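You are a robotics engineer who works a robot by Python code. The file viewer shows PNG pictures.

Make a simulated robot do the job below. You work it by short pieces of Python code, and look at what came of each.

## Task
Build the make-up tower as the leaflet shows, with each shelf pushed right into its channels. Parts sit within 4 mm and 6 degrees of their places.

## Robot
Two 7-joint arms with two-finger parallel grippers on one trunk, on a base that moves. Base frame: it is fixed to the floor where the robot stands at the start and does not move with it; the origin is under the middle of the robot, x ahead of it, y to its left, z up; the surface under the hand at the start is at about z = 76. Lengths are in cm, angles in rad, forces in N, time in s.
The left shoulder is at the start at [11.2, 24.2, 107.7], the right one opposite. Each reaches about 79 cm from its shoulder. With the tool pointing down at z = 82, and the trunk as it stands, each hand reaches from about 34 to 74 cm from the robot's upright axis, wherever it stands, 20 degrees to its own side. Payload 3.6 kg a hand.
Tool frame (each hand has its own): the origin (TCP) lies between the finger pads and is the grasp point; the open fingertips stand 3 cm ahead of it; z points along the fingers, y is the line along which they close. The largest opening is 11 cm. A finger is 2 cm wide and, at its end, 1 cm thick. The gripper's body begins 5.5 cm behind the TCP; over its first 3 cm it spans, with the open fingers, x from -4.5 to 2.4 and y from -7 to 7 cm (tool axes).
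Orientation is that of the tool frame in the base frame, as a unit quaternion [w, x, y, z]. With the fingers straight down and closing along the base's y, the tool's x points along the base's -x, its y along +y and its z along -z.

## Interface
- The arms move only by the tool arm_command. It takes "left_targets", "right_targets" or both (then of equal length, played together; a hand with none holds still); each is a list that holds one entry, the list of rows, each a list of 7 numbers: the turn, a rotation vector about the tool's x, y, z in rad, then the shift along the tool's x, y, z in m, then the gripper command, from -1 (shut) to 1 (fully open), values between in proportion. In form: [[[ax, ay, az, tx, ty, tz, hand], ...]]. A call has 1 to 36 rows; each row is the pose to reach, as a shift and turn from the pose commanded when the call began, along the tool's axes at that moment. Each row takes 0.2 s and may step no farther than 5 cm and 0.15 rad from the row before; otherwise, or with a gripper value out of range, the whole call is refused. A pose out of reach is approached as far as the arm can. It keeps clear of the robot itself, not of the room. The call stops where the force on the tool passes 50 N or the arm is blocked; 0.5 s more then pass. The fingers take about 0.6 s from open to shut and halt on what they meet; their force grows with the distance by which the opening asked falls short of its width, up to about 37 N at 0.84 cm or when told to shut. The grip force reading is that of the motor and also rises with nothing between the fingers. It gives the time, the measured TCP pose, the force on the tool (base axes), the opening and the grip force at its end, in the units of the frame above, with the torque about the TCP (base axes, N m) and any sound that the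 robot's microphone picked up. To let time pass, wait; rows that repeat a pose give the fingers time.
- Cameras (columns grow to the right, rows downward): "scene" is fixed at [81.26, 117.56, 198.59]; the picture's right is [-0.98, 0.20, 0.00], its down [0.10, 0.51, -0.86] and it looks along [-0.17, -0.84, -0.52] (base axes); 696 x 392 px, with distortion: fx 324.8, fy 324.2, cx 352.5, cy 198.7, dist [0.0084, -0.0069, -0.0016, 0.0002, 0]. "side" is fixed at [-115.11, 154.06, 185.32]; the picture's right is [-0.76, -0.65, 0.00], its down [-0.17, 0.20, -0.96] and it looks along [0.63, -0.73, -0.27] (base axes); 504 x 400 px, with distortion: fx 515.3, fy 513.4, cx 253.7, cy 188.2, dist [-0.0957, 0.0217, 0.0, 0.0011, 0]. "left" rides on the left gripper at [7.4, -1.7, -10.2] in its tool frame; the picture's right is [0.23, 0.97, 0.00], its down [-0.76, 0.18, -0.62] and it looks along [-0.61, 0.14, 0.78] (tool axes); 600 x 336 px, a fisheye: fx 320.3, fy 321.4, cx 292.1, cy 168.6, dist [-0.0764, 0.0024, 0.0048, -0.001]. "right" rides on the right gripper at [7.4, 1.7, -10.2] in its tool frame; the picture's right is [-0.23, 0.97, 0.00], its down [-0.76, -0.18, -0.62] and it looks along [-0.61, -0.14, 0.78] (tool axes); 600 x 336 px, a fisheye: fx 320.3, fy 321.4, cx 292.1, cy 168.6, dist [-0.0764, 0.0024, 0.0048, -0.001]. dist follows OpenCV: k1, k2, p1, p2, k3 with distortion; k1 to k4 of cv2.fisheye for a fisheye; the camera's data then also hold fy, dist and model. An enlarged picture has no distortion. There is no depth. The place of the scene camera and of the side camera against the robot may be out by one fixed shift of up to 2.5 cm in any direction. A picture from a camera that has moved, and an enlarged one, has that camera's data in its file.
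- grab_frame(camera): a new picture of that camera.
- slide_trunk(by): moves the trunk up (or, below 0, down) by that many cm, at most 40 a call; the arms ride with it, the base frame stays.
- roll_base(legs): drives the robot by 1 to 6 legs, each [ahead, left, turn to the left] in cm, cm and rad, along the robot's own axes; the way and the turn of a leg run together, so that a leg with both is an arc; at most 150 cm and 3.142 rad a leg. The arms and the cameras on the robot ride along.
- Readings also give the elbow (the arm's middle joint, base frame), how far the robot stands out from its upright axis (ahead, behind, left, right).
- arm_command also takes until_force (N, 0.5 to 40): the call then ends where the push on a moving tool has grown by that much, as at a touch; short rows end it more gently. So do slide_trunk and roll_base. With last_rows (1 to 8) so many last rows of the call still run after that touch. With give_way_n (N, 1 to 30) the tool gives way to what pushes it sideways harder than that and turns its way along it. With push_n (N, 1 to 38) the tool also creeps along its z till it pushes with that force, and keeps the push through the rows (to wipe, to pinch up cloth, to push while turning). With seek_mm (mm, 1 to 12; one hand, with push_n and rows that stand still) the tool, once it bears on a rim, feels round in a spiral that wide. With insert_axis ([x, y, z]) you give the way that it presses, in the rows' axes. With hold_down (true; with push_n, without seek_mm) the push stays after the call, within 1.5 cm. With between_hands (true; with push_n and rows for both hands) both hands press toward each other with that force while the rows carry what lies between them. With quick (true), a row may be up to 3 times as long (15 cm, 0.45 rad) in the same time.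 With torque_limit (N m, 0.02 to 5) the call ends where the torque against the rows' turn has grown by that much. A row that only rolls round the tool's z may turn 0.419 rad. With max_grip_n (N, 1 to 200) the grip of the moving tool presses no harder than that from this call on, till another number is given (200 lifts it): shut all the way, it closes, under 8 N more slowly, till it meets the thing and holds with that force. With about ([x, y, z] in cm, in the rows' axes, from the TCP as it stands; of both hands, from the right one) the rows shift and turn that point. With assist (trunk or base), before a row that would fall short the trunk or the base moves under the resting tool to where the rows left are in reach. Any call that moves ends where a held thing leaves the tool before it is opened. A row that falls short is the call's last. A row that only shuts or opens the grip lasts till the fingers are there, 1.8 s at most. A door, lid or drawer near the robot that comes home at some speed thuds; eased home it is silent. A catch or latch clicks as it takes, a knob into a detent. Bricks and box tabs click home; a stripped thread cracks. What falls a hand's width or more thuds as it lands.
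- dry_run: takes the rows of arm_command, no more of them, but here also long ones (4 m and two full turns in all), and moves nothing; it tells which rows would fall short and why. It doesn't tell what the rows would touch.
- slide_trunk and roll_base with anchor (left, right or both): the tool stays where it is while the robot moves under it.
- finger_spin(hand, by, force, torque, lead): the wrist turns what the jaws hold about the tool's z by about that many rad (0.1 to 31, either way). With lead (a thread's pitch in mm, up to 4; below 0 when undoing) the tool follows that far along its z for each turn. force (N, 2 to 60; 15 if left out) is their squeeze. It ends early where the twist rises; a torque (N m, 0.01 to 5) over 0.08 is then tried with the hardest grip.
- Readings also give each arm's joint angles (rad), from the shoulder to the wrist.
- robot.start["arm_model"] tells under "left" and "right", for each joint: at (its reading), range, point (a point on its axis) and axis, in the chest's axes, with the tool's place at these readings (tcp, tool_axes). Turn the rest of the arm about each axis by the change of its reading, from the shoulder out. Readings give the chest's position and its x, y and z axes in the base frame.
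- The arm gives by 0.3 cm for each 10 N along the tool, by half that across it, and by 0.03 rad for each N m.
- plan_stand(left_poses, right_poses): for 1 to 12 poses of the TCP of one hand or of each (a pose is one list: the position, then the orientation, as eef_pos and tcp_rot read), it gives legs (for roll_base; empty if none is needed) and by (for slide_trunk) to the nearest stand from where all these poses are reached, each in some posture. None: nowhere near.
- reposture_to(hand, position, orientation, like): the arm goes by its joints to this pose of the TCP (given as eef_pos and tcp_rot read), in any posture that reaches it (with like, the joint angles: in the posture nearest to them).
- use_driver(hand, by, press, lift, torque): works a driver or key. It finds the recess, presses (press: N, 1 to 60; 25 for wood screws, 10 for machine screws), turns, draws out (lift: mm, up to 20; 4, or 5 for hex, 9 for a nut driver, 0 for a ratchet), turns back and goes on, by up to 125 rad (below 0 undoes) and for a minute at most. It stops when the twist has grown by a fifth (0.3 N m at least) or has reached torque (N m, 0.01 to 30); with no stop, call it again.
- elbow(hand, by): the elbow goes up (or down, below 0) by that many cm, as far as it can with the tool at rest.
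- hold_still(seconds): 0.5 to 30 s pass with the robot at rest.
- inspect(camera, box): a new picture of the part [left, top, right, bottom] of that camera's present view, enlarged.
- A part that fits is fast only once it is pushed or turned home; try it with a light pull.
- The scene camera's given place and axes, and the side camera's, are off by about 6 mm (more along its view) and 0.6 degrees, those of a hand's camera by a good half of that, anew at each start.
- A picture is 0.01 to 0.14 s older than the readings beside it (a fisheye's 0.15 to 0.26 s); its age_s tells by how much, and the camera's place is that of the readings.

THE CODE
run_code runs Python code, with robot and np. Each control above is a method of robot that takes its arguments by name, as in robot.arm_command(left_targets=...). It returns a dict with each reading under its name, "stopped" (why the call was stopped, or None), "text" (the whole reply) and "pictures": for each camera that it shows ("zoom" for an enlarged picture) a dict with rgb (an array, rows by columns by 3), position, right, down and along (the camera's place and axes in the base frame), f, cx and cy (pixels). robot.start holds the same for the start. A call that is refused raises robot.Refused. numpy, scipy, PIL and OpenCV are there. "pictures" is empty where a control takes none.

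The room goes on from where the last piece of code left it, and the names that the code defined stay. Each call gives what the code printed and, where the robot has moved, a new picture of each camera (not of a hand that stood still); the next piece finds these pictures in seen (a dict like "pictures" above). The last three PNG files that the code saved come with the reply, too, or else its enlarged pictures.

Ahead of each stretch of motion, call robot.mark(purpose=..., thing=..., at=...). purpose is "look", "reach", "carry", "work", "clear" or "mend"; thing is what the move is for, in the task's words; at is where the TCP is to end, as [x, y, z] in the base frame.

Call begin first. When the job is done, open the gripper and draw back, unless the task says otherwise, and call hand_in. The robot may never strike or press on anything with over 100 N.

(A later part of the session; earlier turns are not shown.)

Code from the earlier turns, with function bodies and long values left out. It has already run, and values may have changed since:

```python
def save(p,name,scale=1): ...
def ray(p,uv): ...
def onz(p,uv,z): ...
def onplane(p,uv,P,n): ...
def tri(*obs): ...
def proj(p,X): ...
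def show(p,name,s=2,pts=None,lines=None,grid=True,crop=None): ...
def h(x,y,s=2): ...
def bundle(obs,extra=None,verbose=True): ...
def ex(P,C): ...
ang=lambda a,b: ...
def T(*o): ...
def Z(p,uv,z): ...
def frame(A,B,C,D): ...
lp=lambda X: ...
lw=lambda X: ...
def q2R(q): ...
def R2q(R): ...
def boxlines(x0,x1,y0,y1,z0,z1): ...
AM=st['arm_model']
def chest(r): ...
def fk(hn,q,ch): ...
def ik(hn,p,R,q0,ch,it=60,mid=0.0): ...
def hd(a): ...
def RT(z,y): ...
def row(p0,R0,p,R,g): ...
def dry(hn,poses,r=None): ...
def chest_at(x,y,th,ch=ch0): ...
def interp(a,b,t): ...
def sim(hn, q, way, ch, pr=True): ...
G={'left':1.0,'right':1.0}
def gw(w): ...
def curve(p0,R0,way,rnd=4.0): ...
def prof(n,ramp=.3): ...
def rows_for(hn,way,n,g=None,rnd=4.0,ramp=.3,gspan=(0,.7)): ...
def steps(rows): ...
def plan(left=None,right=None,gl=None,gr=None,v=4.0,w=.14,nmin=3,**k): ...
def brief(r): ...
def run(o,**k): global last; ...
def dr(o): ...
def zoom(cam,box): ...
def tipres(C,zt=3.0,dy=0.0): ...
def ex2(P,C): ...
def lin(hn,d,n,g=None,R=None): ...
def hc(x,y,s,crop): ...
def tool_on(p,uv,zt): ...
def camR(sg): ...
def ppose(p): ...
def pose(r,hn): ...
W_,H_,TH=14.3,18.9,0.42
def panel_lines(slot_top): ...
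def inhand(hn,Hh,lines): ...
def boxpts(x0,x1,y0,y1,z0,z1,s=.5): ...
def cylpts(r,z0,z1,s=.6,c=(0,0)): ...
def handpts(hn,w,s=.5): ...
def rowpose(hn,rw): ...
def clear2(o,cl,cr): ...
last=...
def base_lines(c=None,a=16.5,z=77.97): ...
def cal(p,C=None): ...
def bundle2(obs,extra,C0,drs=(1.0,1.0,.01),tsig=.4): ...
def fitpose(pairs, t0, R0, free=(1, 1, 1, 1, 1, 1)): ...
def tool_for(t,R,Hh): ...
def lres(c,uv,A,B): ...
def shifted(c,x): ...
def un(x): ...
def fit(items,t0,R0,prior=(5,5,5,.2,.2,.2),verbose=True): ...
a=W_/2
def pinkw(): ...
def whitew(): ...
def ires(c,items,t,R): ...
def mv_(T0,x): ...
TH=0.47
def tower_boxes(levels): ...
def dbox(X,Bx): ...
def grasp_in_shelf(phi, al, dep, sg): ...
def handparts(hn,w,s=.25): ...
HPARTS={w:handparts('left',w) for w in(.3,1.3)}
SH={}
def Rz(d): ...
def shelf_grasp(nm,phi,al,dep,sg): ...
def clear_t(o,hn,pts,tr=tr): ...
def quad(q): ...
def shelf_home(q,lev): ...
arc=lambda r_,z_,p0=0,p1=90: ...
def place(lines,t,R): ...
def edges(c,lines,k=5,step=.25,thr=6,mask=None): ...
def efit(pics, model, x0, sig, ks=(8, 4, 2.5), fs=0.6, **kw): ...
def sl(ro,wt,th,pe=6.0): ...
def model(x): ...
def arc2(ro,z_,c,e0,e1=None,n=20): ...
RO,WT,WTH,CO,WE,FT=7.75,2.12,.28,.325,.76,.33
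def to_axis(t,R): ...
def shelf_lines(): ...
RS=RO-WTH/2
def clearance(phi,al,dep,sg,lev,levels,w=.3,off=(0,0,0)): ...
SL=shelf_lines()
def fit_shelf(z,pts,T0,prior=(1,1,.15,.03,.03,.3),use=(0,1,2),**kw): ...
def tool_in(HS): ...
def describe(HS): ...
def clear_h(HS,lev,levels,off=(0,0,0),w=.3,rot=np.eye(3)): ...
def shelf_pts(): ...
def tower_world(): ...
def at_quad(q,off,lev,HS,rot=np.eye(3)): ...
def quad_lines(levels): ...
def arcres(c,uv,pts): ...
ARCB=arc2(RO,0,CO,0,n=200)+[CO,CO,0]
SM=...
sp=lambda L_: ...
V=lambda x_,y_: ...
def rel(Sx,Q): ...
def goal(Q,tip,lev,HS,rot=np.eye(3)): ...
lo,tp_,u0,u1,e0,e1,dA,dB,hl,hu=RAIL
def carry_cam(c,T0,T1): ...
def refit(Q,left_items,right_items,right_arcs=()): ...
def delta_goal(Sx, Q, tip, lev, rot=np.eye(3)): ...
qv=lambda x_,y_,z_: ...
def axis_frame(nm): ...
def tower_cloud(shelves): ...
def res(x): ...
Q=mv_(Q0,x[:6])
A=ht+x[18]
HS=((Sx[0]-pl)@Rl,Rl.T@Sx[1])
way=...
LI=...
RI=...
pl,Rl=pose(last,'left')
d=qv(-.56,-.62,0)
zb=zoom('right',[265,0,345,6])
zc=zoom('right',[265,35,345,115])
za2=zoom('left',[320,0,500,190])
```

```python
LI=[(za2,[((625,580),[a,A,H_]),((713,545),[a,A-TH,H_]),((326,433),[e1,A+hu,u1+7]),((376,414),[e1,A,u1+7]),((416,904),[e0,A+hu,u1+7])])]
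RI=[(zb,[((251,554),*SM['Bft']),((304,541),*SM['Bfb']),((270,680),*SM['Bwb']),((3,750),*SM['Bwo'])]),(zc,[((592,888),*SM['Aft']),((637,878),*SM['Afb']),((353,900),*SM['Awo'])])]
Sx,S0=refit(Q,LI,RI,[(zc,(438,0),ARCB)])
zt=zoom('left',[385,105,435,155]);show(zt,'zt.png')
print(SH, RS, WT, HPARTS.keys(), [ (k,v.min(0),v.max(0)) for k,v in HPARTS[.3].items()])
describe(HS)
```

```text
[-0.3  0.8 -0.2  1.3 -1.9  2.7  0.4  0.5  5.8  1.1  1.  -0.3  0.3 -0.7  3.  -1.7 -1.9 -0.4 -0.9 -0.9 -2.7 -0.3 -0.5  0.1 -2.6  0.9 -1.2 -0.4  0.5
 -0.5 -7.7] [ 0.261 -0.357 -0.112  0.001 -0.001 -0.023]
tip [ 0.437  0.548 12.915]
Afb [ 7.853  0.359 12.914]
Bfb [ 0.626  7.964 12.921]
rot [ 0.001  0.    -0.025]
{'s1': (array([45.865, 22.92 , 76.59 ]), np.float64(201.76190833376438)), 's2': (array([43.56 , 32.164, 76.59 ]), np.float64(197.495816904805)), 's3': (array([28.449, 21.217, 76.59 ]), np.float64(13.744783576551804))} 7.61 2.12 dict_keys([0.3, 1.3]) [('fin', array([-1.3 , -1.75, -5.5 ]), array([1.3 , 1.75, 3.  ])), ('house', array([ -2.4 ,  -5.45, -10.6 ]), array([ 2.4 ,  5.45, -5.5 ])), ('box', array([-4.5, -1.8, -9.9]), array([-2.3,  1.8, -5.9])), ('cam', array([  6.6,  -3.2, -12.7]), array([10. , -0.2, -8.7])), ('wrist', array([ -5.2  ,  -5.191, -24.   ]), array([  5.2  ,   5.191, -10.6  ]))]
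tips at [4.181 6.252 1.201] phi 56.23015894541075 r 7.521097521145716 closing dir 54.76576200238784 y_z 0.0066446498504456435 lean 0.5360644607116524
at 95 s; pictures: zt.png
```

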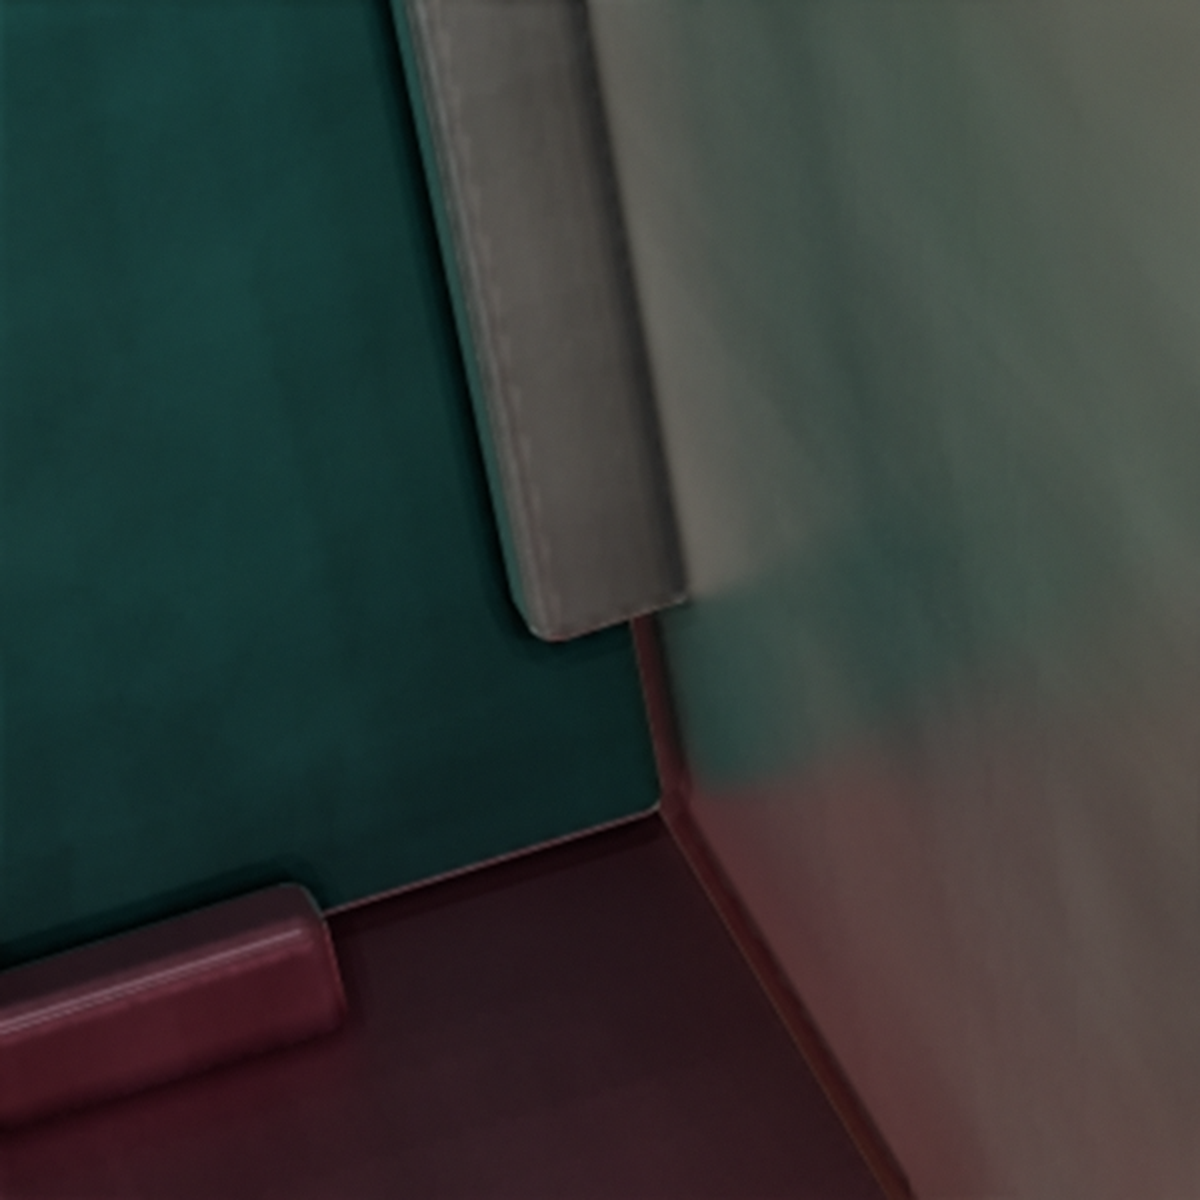

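```python
F3=axis_frame('s3');print(F3)
q0=np.array(last['left_joint angles']);ch=chest(last)
print(np.array(AM['left']['range']))
for phi in(45,):
  for dep in(.65,):
    print(phi,dep,clearance(phi,0,dep,1,9.36,[9.36]),clearance(phi,0,dep,1,9.36,[9.36],w=1.3))
    gp,gR=grasp_in_shelf(phi,0,dep,1)
    P3,R3=F3[0]+F3[1]@gp,F3[1]@gR
    HS3=(-gR.T@gp,gR.T)
    pg,Rg=at_quad('L',[0,0,0],9.46,HS3);pa,Ra=at_quad('L',[4,4,0],9.8,HS3)
    pl,Rl=pose(last,'left')
    print(P3,pg,pa)
    sim('left',q0,[('up',pl+[0,0,8],Rl,None),('hover',P3+[0,0,5],R3,None),('grip',P3,R3,None),('lift',P3+[0,0,8],R3,None),('pre',pa,Ra,None),('in',pg,Rg,None)],ch)
```

```text
(array([28.311, 20.924, 76.4  ]), array([[ 0.971, -0.238,  0.   ],
       [ 0.238,  0.971,  0.   ],
       [ 0.   ,  0.   ,  1.   ]]))
[[-1.152  2.967]
 [-0.401  2.566]
 [-2.566  2.566]
 [ 0.035  2.513]
 [-2.862  2.862]
 [-2.862  2.862]
 [-3.002  3.002]]
45 0.65 {'fin': 2.99, 'house': 0.53, 'box': 1.17, 'cam': 3.98, 'wrist': 5.79} {'fin': 2.64, 'house': 0.53, 'box': 1.17, 'cam': 3.98, 'wrist': 5.79}
[32.259 27.429 80.87 ] [ 53.132 -17.331  90.533] [ 48.167 -14.621  90.873]
up           [ 1.95 -0.05 -1.26  0.97  2.42 -2.43  1.32] err 0.000 marg 0.35 elb [ 35. -12. 112.] wr [ 58. -28. 121.]
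hover        [ 1.05  1.17 -0.5   1.26  2.   -2.23 -0.15] err 0.000 marg 0.40 elb [  7.  14. 100.] wr [ 32.  27. 105.]
grip         [ 0.94  1.13 -0.47  1.23  1.87 -2.07 -0.26] err 0.000 marg 0.64 elb [ 7. 13. 98.] wr [ 32.  27. 100.]
lift         [ 1.14  1.18 -0.54  1.27  2.08 -2.34 -0.07] err 0.000 marg 0.52 elb [  7.  14. 101.] wr [ 32.  27. 108.]
pre          [ 1.73  0.54 -1.35  1.71  2.26 -2.17  2.69] err 0.000 marg 0.32 elb [ 27.   5. 105.] wr [ 48. -15. 110.]
in           [ 1.73  0.36 -1.35  1.46  2.21 -2.16  2.6 ] err 0.000 marg 0.32 elb [ 31.   1. 105.] wr [ 53. -17. 110.]
at 95 s; pictures: none, as the robot has not moved
```

```python
pl,Rl=pose(last,'left')
d=qv(-.08,-.11,-.01)
robot.mark(purpose='work',thing='second shelf pressed home',at=list(pl+d))
r=run({'left_targets':[lin('left',d,2)]},until_force=5)
zt=zoom('left',[385,105,435,155]);show(zt,'zt.png');zb=zoom('right',[265,0,345,6]);show(zb,'zb.png')
```

```text
t 96.2 stopped None
left [57.62, -27.66, 93.67] [-0.001, 0.165, 0.986, 0.0] F [0.0, -2.2, 2.8] T [0.03, 0.0, 0.05] w 0.25 gf 37.2 q [1.766, -0.023, -1.244, 1.066, 2.189, -2.302, 1.262] elb [35.13, -10.48, 106.31]
right [49.65, -45.32, 90.04] [-0.688, 0.689, -0.16, 0.161] F [-0.2, 0.2, -0.2] T [0.0, -0.01, 0.02] w 2.58 gf 0.0 q [0.007, 0.592, -0.026, 2.351, -1.895, 0.606, 0.695] elb [20.16, -80.06, 81.62]
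left joints allow a turn about the tool's z of: [4.538, -2.269] | robot x, y, heading: [0.99, -42.63, 0.296] | chest position: [9.8, -40.03, 108.03]
at 96 s; pictures: scene, side, zt.png, zb.png
```

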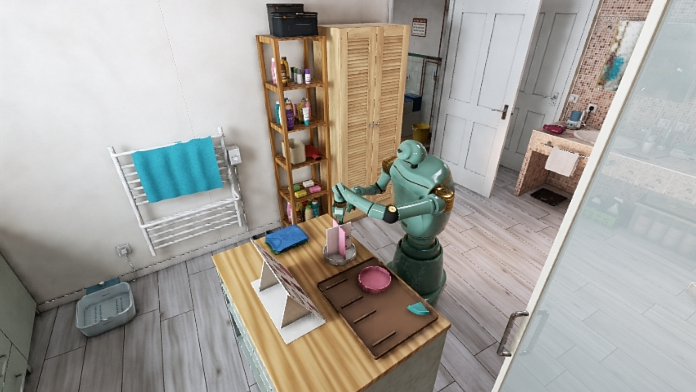

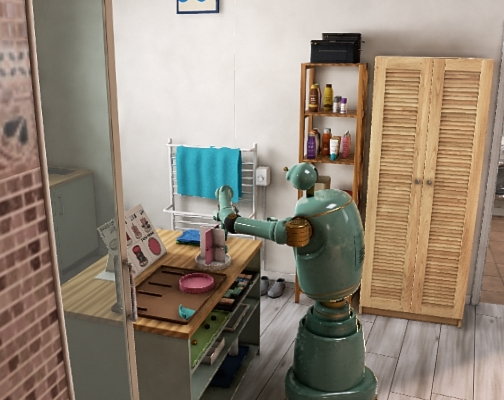

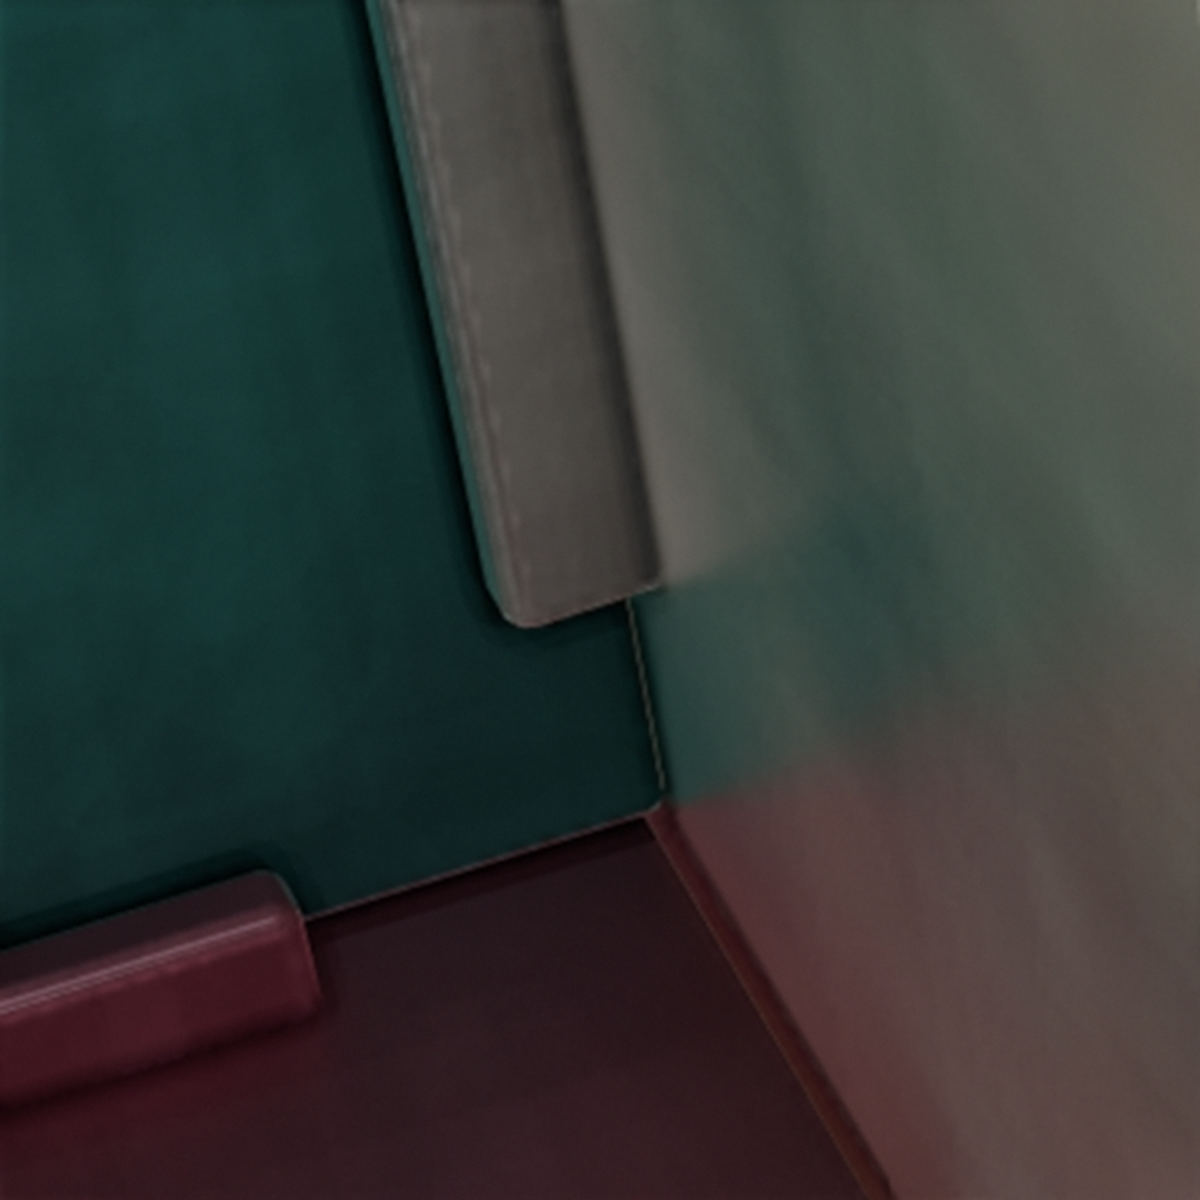

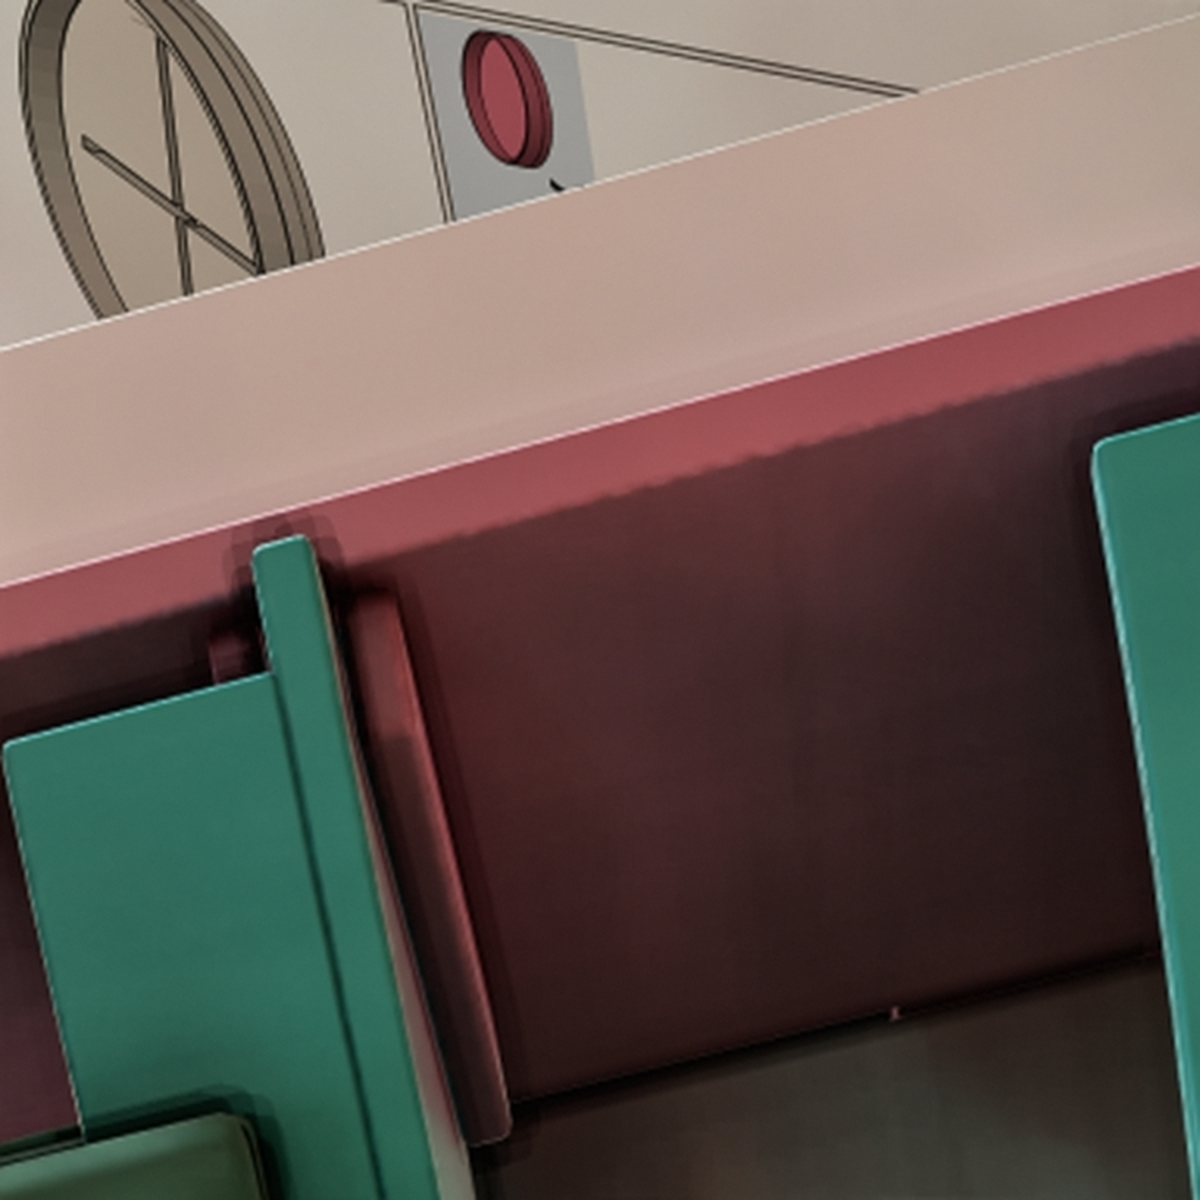

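```python
tr=tower_cloud([('R',5.86),('R',12.86)])
pl,Rl=pose(last,'left')
hov=P3+[0,0,3.2]
way=[(pl+[0,0,8.5],Rl),(np.array([45,-2,101.]),interp((pl,Rl),(hov,R3),.5)[1]),(hov+[0,0,5],R3),(hov,R3)]
o=plan(left=way,gl=gw(1.8),v=4.5,rnd=5)
print(clear_t(o,'left',handpts('left',1.8),tr));dr(o)
print([rowpose('left',x)[0].round(1).tolist() for x in o['left_targets'][0]])
```

```text
[ 0.3  1.1  1.8  2.3  3.2  3.5  3.6  5.5  8.3 11.5 15.1 18.6 21.4 24.6 28.2 32.  35.9 39.4 41.9 43.4 43.5 43.1 42.9]
23 rows: every row is in reach
[[57.6, -27.6, 94.4], [57.6, -27.6, 95.7], [57.6, -27.6, 97.7], [57.4, -27.2, 99.8], [56.7, -25.8, 101.4], [55.3, -22.9, 102.0], [53.3, -18.9, 101.8], [51.4, -15.0, 101.6], [49.4, -11.0, 101.4], [47.5, -7.0, 101.2], [45.6, -3.1, 100.8], [43.8, 0.8, 99.8], [42.1, 4.7, 98.3], [40.5, 8.5, 96.8], [38.8, 12.3, 95.2], [37.2, 16.1, 93.7], [35.5, 19.9, 92.1], [34.1, 23.3, 90.7], [33.1, 25.6, 89.2], [32.5, 27.0, 87.7], [32.3, 27.4, 86.1], [32.3, 27.4, 84.7], [32.3, 27.4, 84.1]]
at 96 s; pictures: scene, side
```

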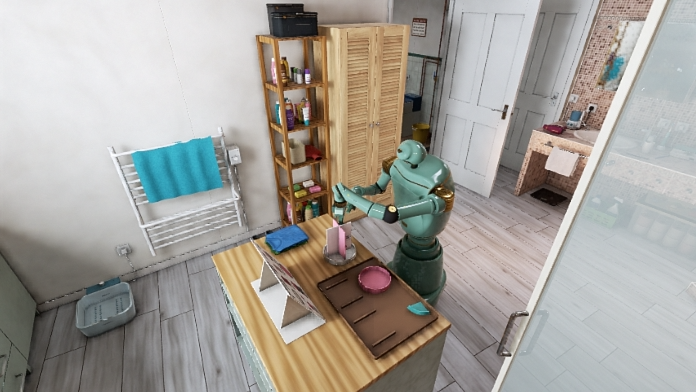

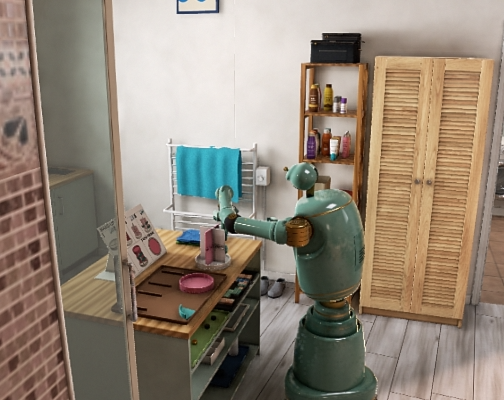

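```python
robot.mark(purpose='clear',thing='second shelf',at=list(pl+[0,0,2]))
g=gw(1.8)
r=run({'left_targets':[[row(pl,Rl,pl,Rl,g),row(pl,Rl,pl+[0,0,.5],Rl,g),row(pl,Rl,pl+[0,0,2.0],Rl,g)]]})
pl,Rl=pose(last,'left')
way=[(np.array([pl[0],pl[1],102.2]),Rl),(np.array([45,-2,101.]),interp((pl,Rl),(hov,R3),.5)[1]),(hov+[0,0,5],R3),(hov,R3)]
o=plan(left=way,gl=g,v=4.5,rnd=5)
c_=clear_t(o,'left',handpts('left',1.8),tr);print(c_)
if c_.min()>1.2 and last['left_gripper_width']>1.4:
    robot.mark(purpose='reach',thing='third shelf',at=list(hov))
    r=run(o)
    z1=zoom('left',[180,20,420,260]);show(cal(z1),'z1.png',lines=place(SL,*F3))
    zb=zoom('right',[265,0,345,6]);show(zb,'zb.png');zc=zoom('right',[265,35,345,115]);show(zc,'zc.png')
```

```text
t 97.5 stopped None
left [57.63, -27.35, 95.6] [-0.002, 0.165, 0.986, 0.0] F [0.4, -0.2, -0.4] T [0.02, 0.0, 0.0] w 1.85 gf 0.1 q [1.812, -0.026, -1.25, 1.049, 2.246, -2.328, 1.276] elb [35.0, -10.15, 107.53]
right [49.66, -45.29, 90.03] [-0.688, 0.689, -0.16, 0.161] F [-0.3, -0.5, 0.1] T [-0.01, -0.02, -0.02] w 2.58 gf 0.1 q [0.007, 0.592, -0.026, 2.351, -1.895, 0.606, 0.695] elb [20.16, -80.06, 81.62]
left joints allow a turn about the tool's z of: [4.538, -2.269] | robot x, y, heading: [0.99, -42.62, 0.296] | chest position: [9.82, -40.0, 108.03]
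[ 1.4  1.6  1.9  3.   3.4  3.4  4.4  6.3  9.2 12.5 16.1 19.2 22.  25.2 28.7 32.4 36.2 39.7 42.  43.4 43.5 43.1 42.9]
t 102.5 stopped None
left [32.25, 27.41, 83.97] [0.001, 0.271, 0.963, -0.001] F [1.2, 0.7, -0.7] T [-0.03, -0.04, 0.02] w 1.85 gf 0.1 q [1.21, 1.253, -0.852, 1.265, 2.016, -1.988, -0.251] elb [5.92, 14.47, 102.19]
right [49.64, -45.27, 90.05] [-0.688, 0.689, -0.16, 0.161] F [-0.3, 0.1, -0.2] T [0.01, 0.0, -0.01] w 2.58 gf 0.1 q [0.007, 0.592, -0.028, 2.349, -1.894, 0.604, 0.693] elb [20.16, -80.06, 81.62]
left joints allow a turn about the tool's z of: [2.793, -3.316] | robot x, y, heading: [0.99, -42.62, 0.296] | chest position: [9.73, -39.83, 107.97]
at 102 s; pictures: scene, left, side, z1.png, zb.png, zc.png
```

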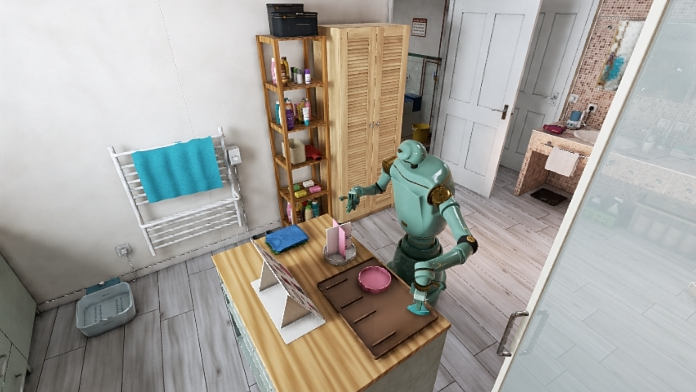

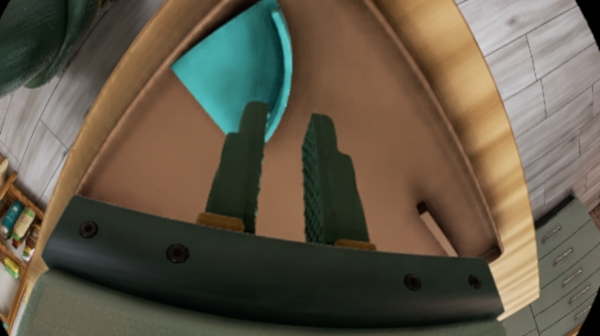

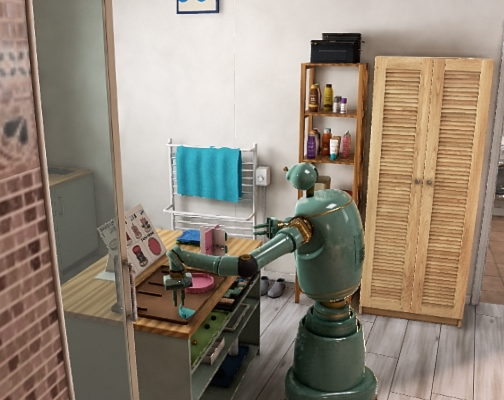

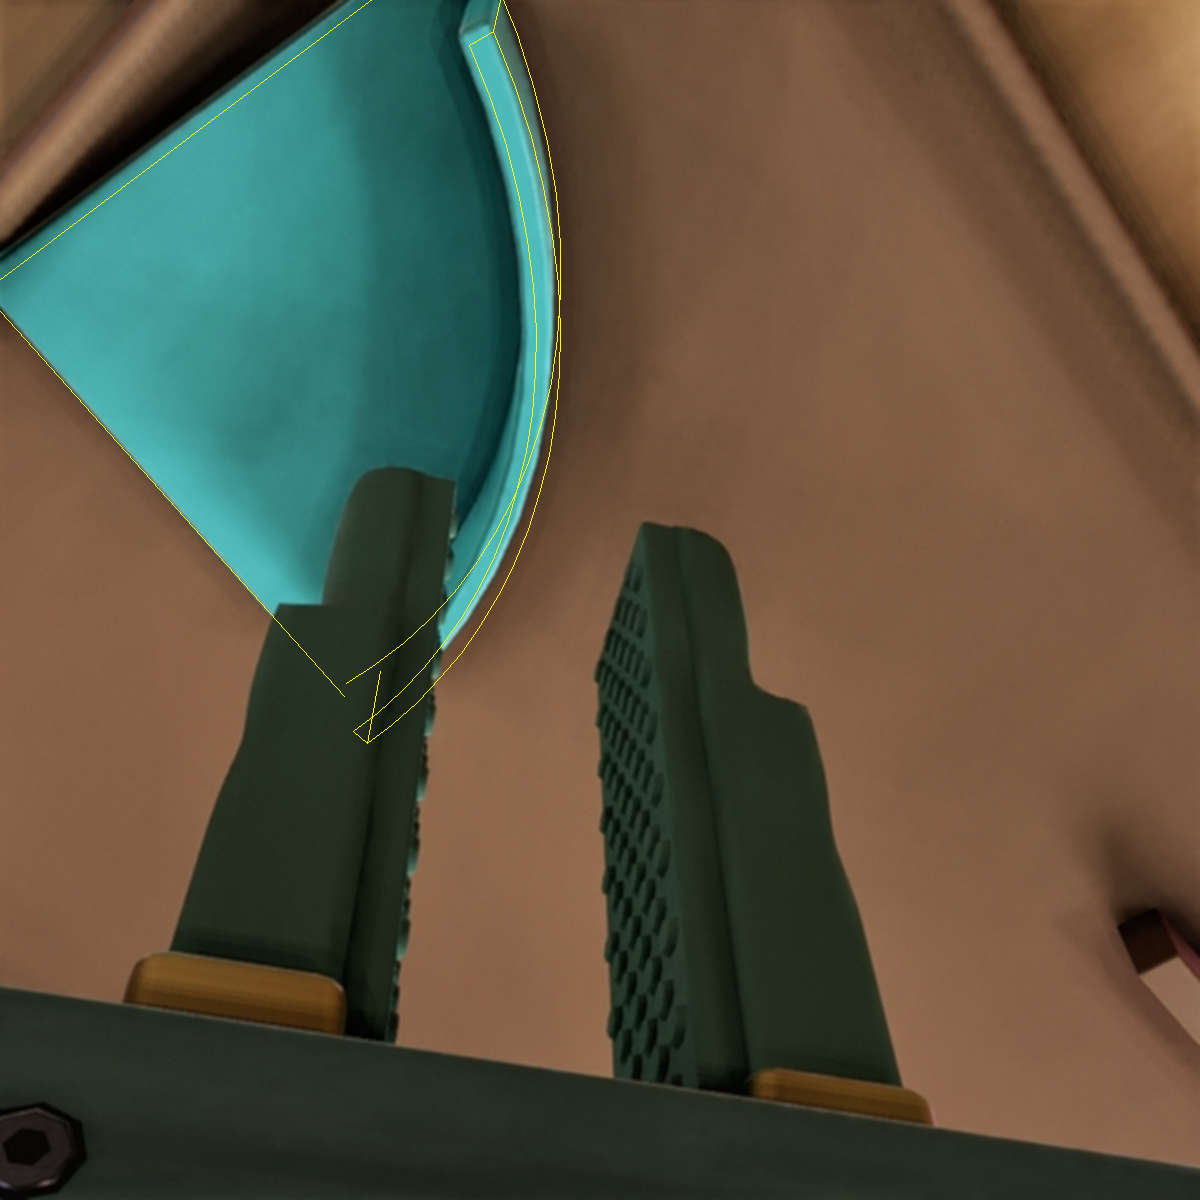

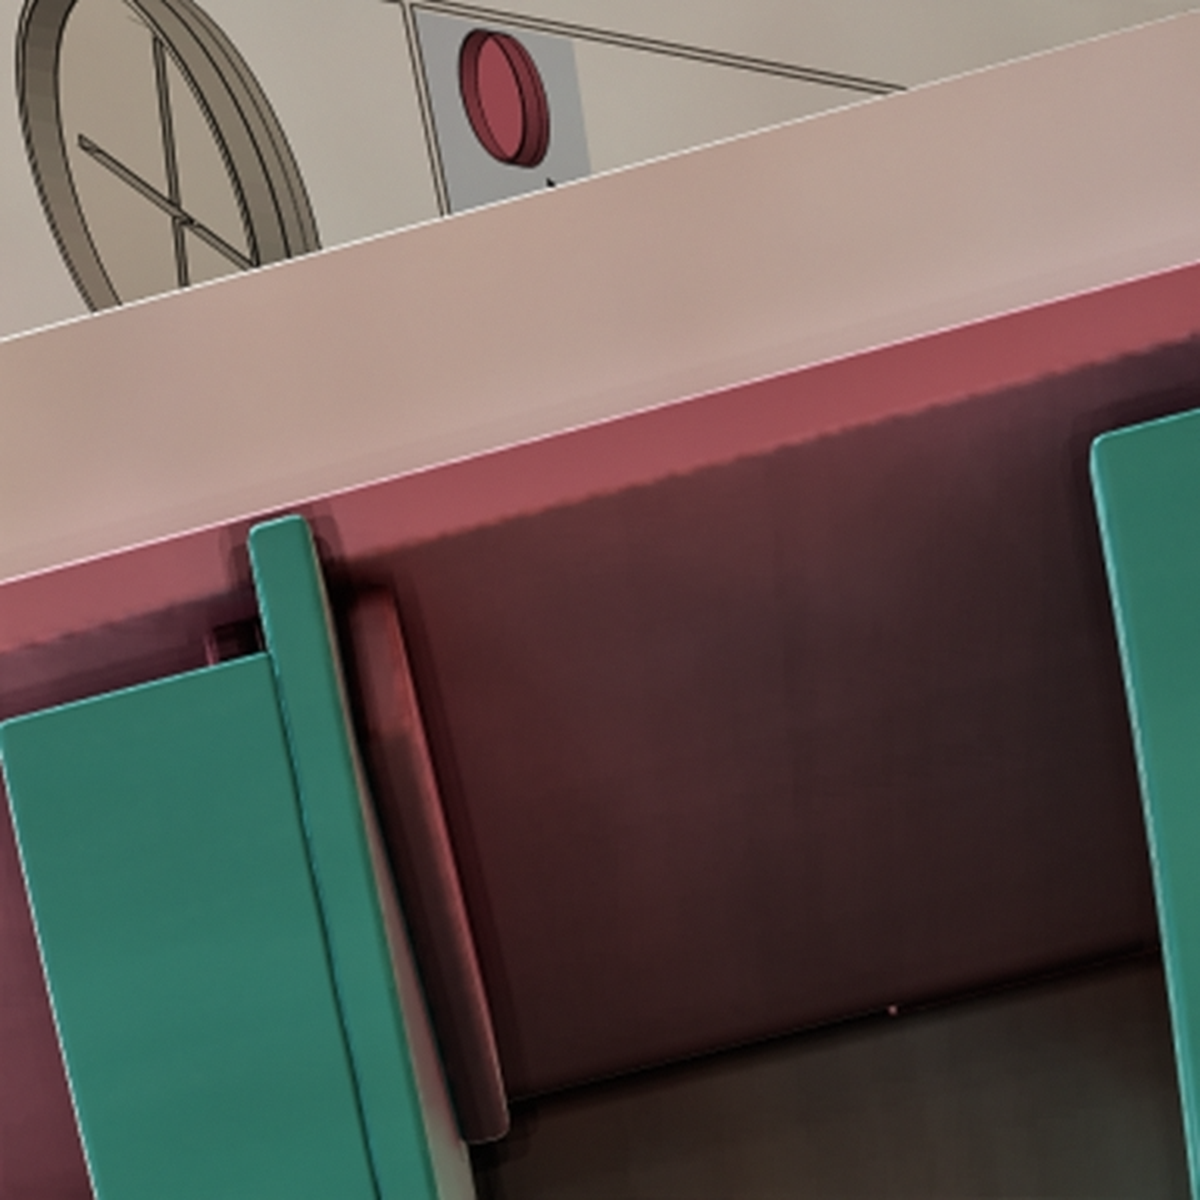

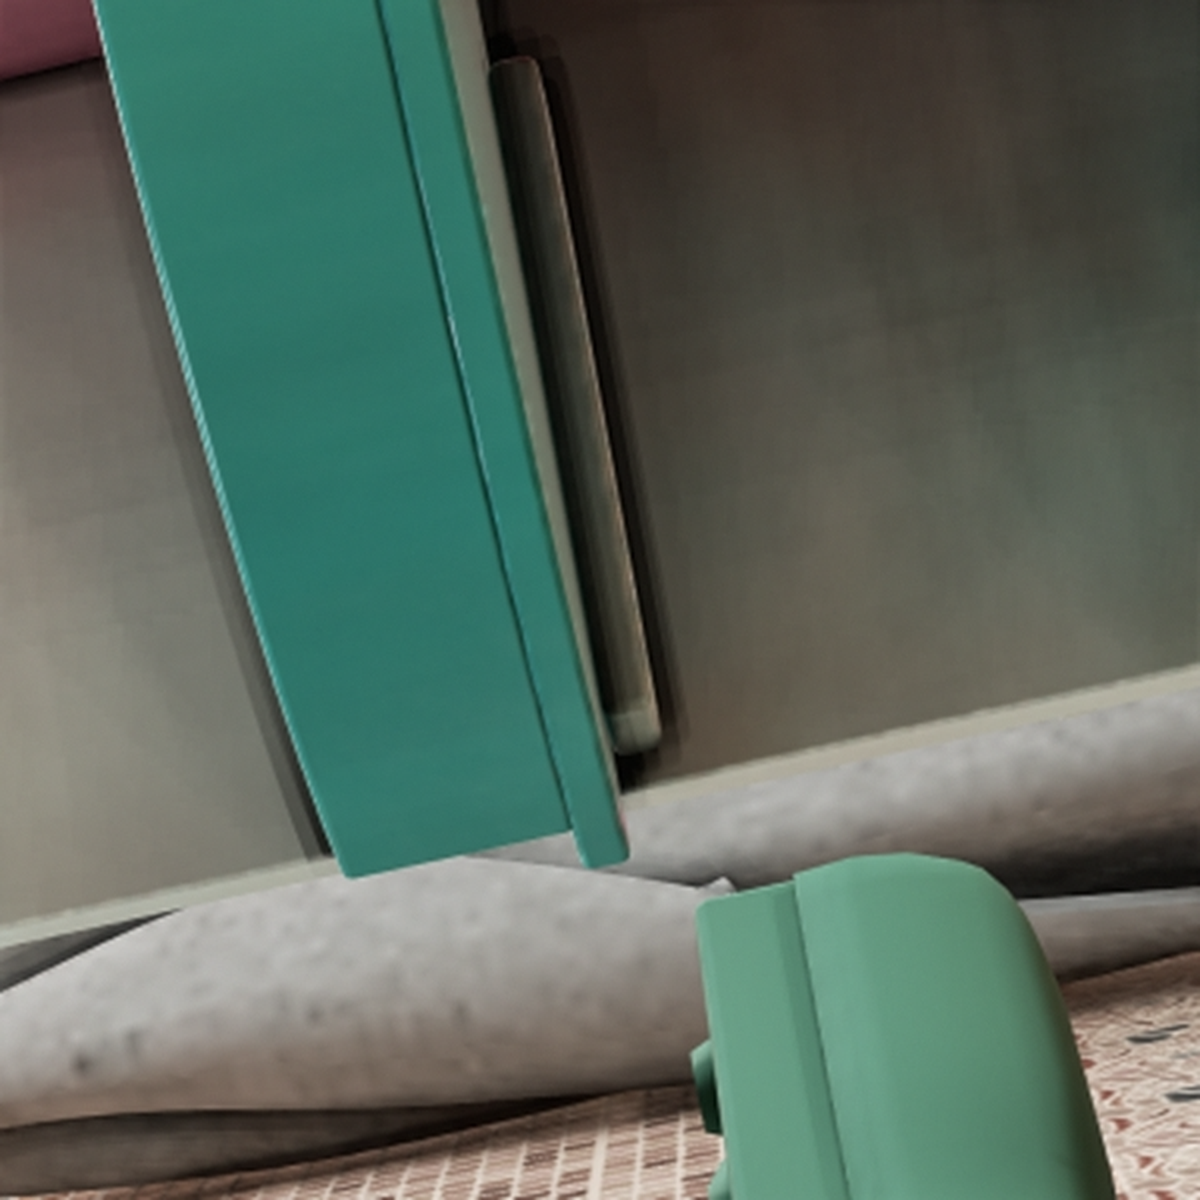

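```python
z1=zoom('left',[160,0,310,150]);c1=cal(z1)
def m3(x): return [place(SL,*mv_(F3,np.array([x[0],x[1],x[2],0,0,x[3]])))]
x=efit([c1],m3,[0,0,0,0],[.5,.5,.3,.05],ks=(14,8,4,2.5))
F3b=mv_(F3,np.array([x[0],x[1],x[2],0,0,x[3]]));print(F3b)
show(c1,'z1.png',lines=place(SL,*F3b))
```

```text
n [125] med 0.33 x [-0.151 -0.073 -0.163 -0.008]
(array([28.16 , 20.851, 76.237]), array([[ 0.973, -0.229,  0.   ],
       [ 0.229,  0.973,  0.   ],
       [ 0.   ,  0.   ,  1.   ]]))
at 102 s; pictures: z1.png
```

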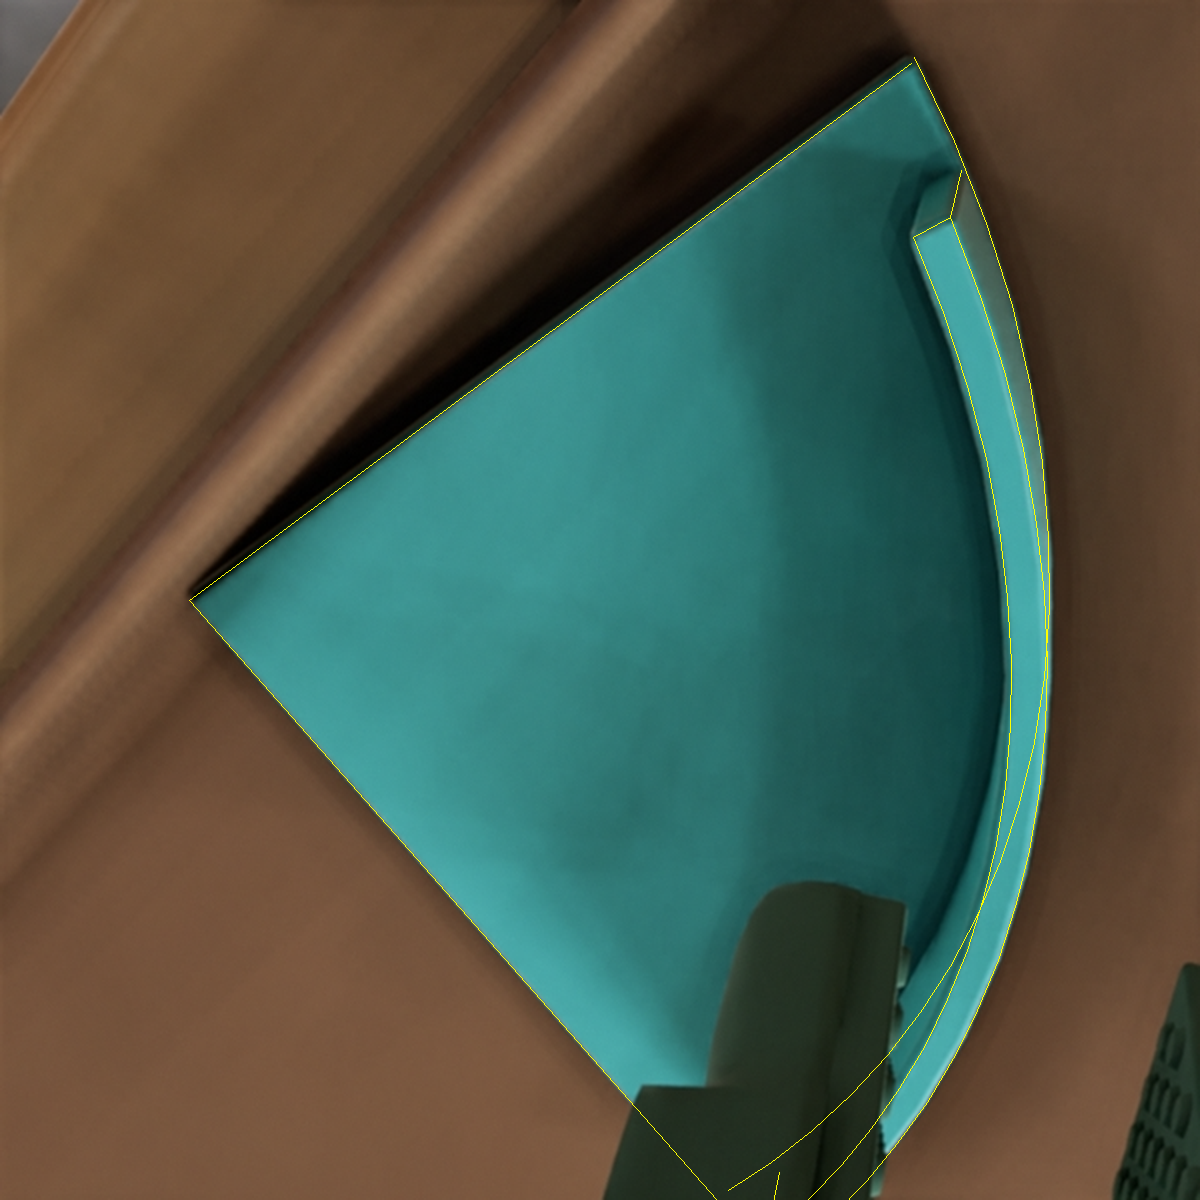

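```python
gp,gR=grasp_in_shelf(45,0,.66,1)
gp=gp-hd(45)*.05
P3,R3=F3b[0]+F3b[1]@gp,F3b[1]@gR
pl,Rl=pose(last,'left');print(P3-pl)
robot.mark(purpose='reach',thing='third shelf',at=list(P3))
rows=[row(pl,Rl,*interp((pl,Rl),(P3,R3),s),gw(w)) for s,w in((.2,1.7),(.55,1.5),(.85,1.3),(1,1.2))]
r=run({'left_targets':[rows]})
z1=zoom('left',[160,0,340,180]);c1=cal(z1)
F3=F3b
x=efit([c1],m3,[0,0,0,0],[.5,.5,.3,.05],ks=(10,6,4,2.5))
F3c=mv_(F3,np.array([x[0],x[1],x[2],0,0,x[3]]));print(F3c)
pl,Rl=pose(last,'left');HS3=(Rl.T@(F3c[0]-pl),Rl.T@F3c[1]);describe(HS3)
show(c1,'z1.png',lines=place(SL,*F3c))
```

```text
[-0.158 -0.136 -3.389]
t 103.6 stopped None
left [32.19, 27.26, 80.53] [-0.001, 0.27, 0.963, 0.004] F [0.6, 0.5, 0.2] T [-0.01, -0.05, 0.03] w 1.24 gf 0.0 q [1.131, 1.239, -0.855, 1.258, 1.946, -1.868, -0.307] elb [6.27, 14.43, 101.26]
right [49.65, -45.27, 90.05] [-0.688, 0.689, -0.16, 0.161] F [-0.7, 0.3, -0.4] T [-0.01, -0.02, 0.03] w 2.58 gf 0.0 q [0.007, 0.592, -0.028, 2.349, -1.894, 0.604, 0.693] elb [20.16, -80.06, 81.62]
left joints allow a turn about the tool's z of: [2.793, -3.316] | robot x, y, heading: [0.99, -42.62, 0.296] | chest position: [9.73, -39.83, 107.97]
n [113] med 0.26 x [ 0.006 -0.118  0.184  0.003]
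(array([28.165, 20.733, 76.42 ]), array([[ 0.973, -0.233,  0.   ],
       [ 0.233,  0.973,  0.   ],
       [ 0.   ,  0.   ,  1.   ]]))
tips at [5.48 5.37 1.23] phi 44.41483812261206 r 7.672632258526087 closing dir -134.82307291978486 y_z 0.005807914361765844 lean 0.3409958961572579
at 104 s; pictures: scene, left, side, z1.png
```

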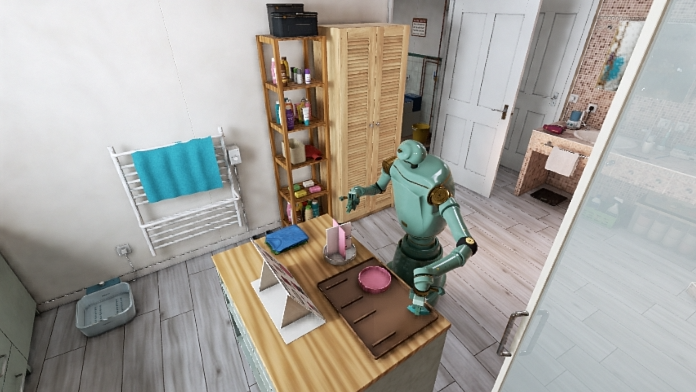

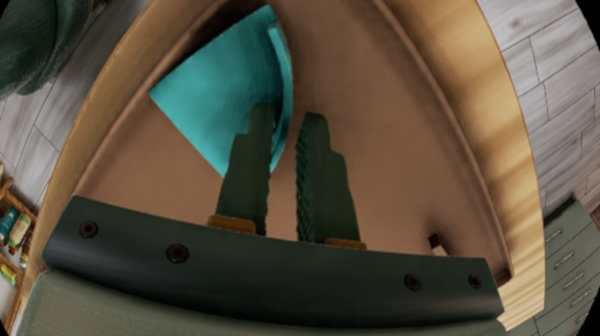

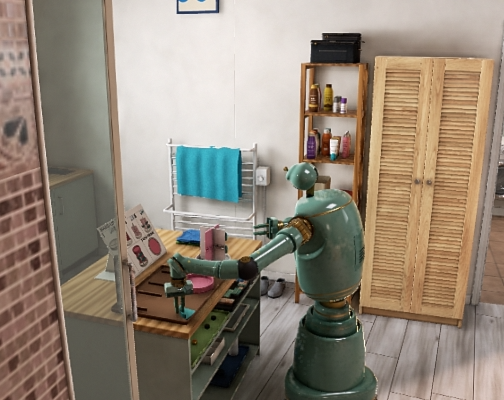

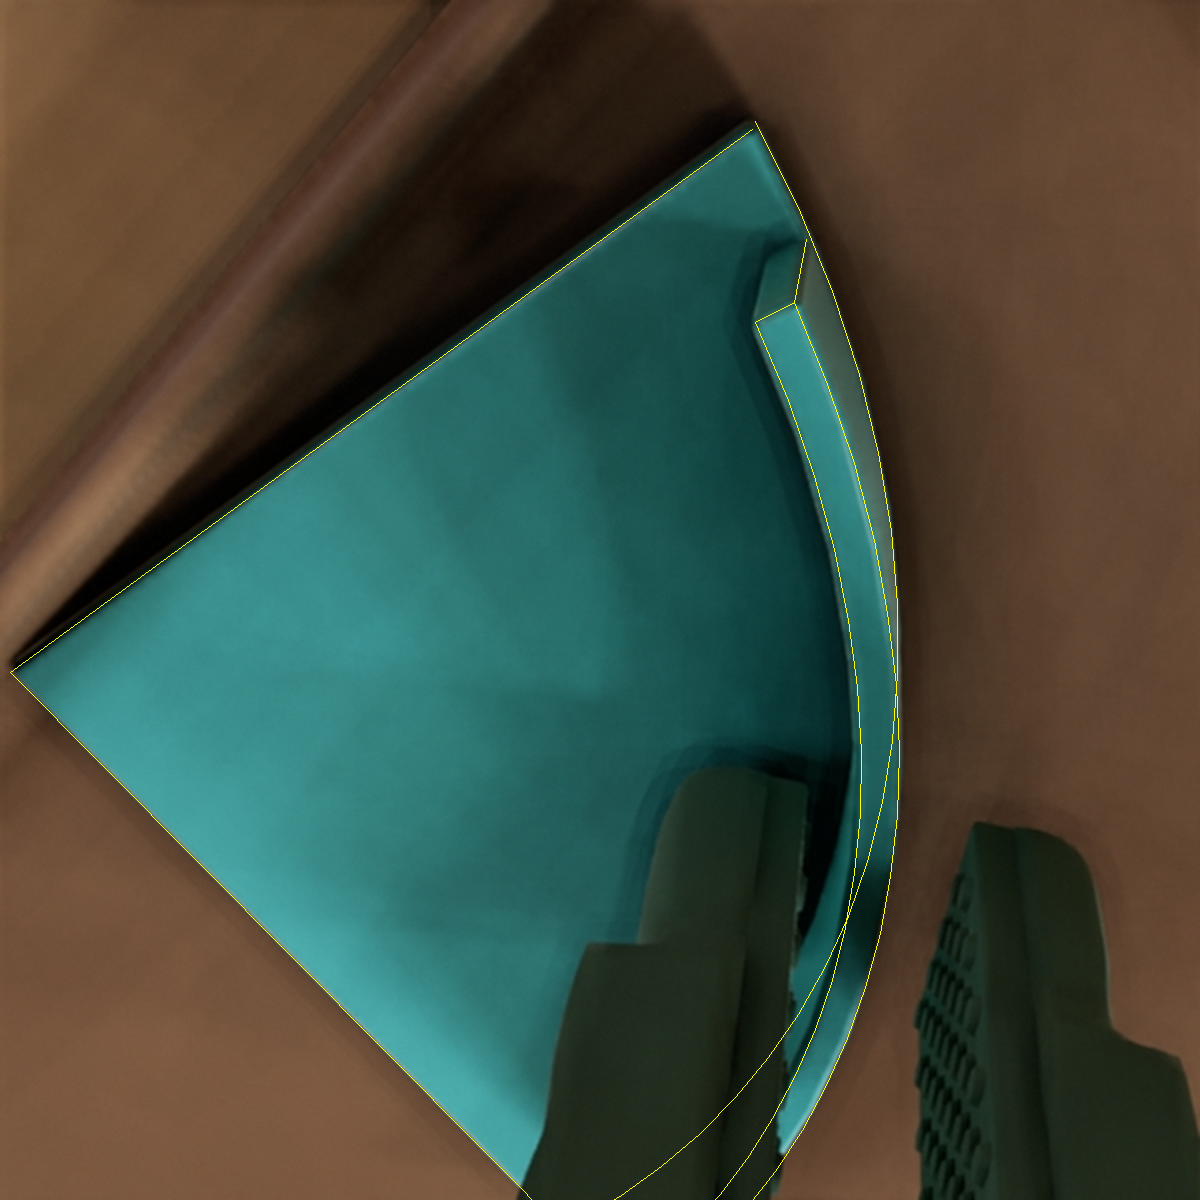

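```python
pl,Rl=pose(last,'left')
pt=pl+[0,0,.16]-Rl[:,1]*.1
robot.mark(purpose='reach',thing='third shelf',at=list(pt))
r=run({'left_targets':[[row(pl,Rl,pt,Rl,gw(.8)),row(pl,Rl,pt,Rl,gw(.3)),row(pl,Rl,pt,Rl,-1),row(pl,Rl,pt,Rl,-1)]]})
z1=zoom('left',[150,0,340,190]);c1=cal(z1)
F3=F3c
def m6(x): return [place(SL,*mv_(F3,x))]
x=efit([c1],m6,[0]*6,[.5,.5,.3,.02,.02,.05],ks=(12,6,4,2.5))
F3d=mv_(F3,x);print(F3d)
pl,Rl=pose(last,'left');HS3=(Rl.T@(F3d[0]-pl),Rl.T@F3d[1]);describe(HS3);print(clear_h(HS3,9.36,[9.36]))
show(c1,'z1.png',lines=place(SL,*F3d))
```

```text
t 104.7 stopped None
left [32.17, 27.15, 80.77] [-0.001, 0.27, 0.963, 0.004] F [0.0, -0.2, 0.0] T [0.01, 0.01, 0.01] w 0.41 gf 34.3 q [1.131, 1.244, -0.855, 1.265, 1.95, -1.871, -0.302] elb [6.14, 14.64, 100.91]
right [49.65, -45.27, 90.05] [-0.688, 0.689, -0.16, 0.161] F [-0.2, 0.3, 0.6] T [0.02, 0.02, 0.02] w 2.58 gf 0.0 q [0.007, 0.592, -0.028, 2.349, -1.894, 0.604, 0.693] elb [20.16, -80.06, 81.62]
left_mean force: [0.1, 0.08, 0.03] | right_mean force: [-0.04, -0.15, 0.16] | left joints allow a turn about the tool's z of: [2.793, -3.316] | robot x, y, heading: [0.99, -42.62, 0.296] | chest position: [9.73, -39.83, 107.97]
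n [108] med 0.2 x [ 0.094  0.074  0.052  0.005 -0.006  0.02 ]
(array([28.259, 20.807, 76.473]), array([[ 0.968, -0.252, -0.005],
       [ 0.252,  0.968, -0.005],
       [ 0.007,  0.004,  1.   ]]))
tips at [5.364 5.222 1.104] phi 44.231825833287004 r 7.4859439156811876 closing dir -135.93188578812257 y_z -0.0012043520178975896 lean 0.3396447816317211
{'fin': 2.71, 'house': 0.16, 'box': 0.72, 'cam': 3.63, 'wrist': 5.37}
at 105 s; pictures: scene, left, side, z1.png
```

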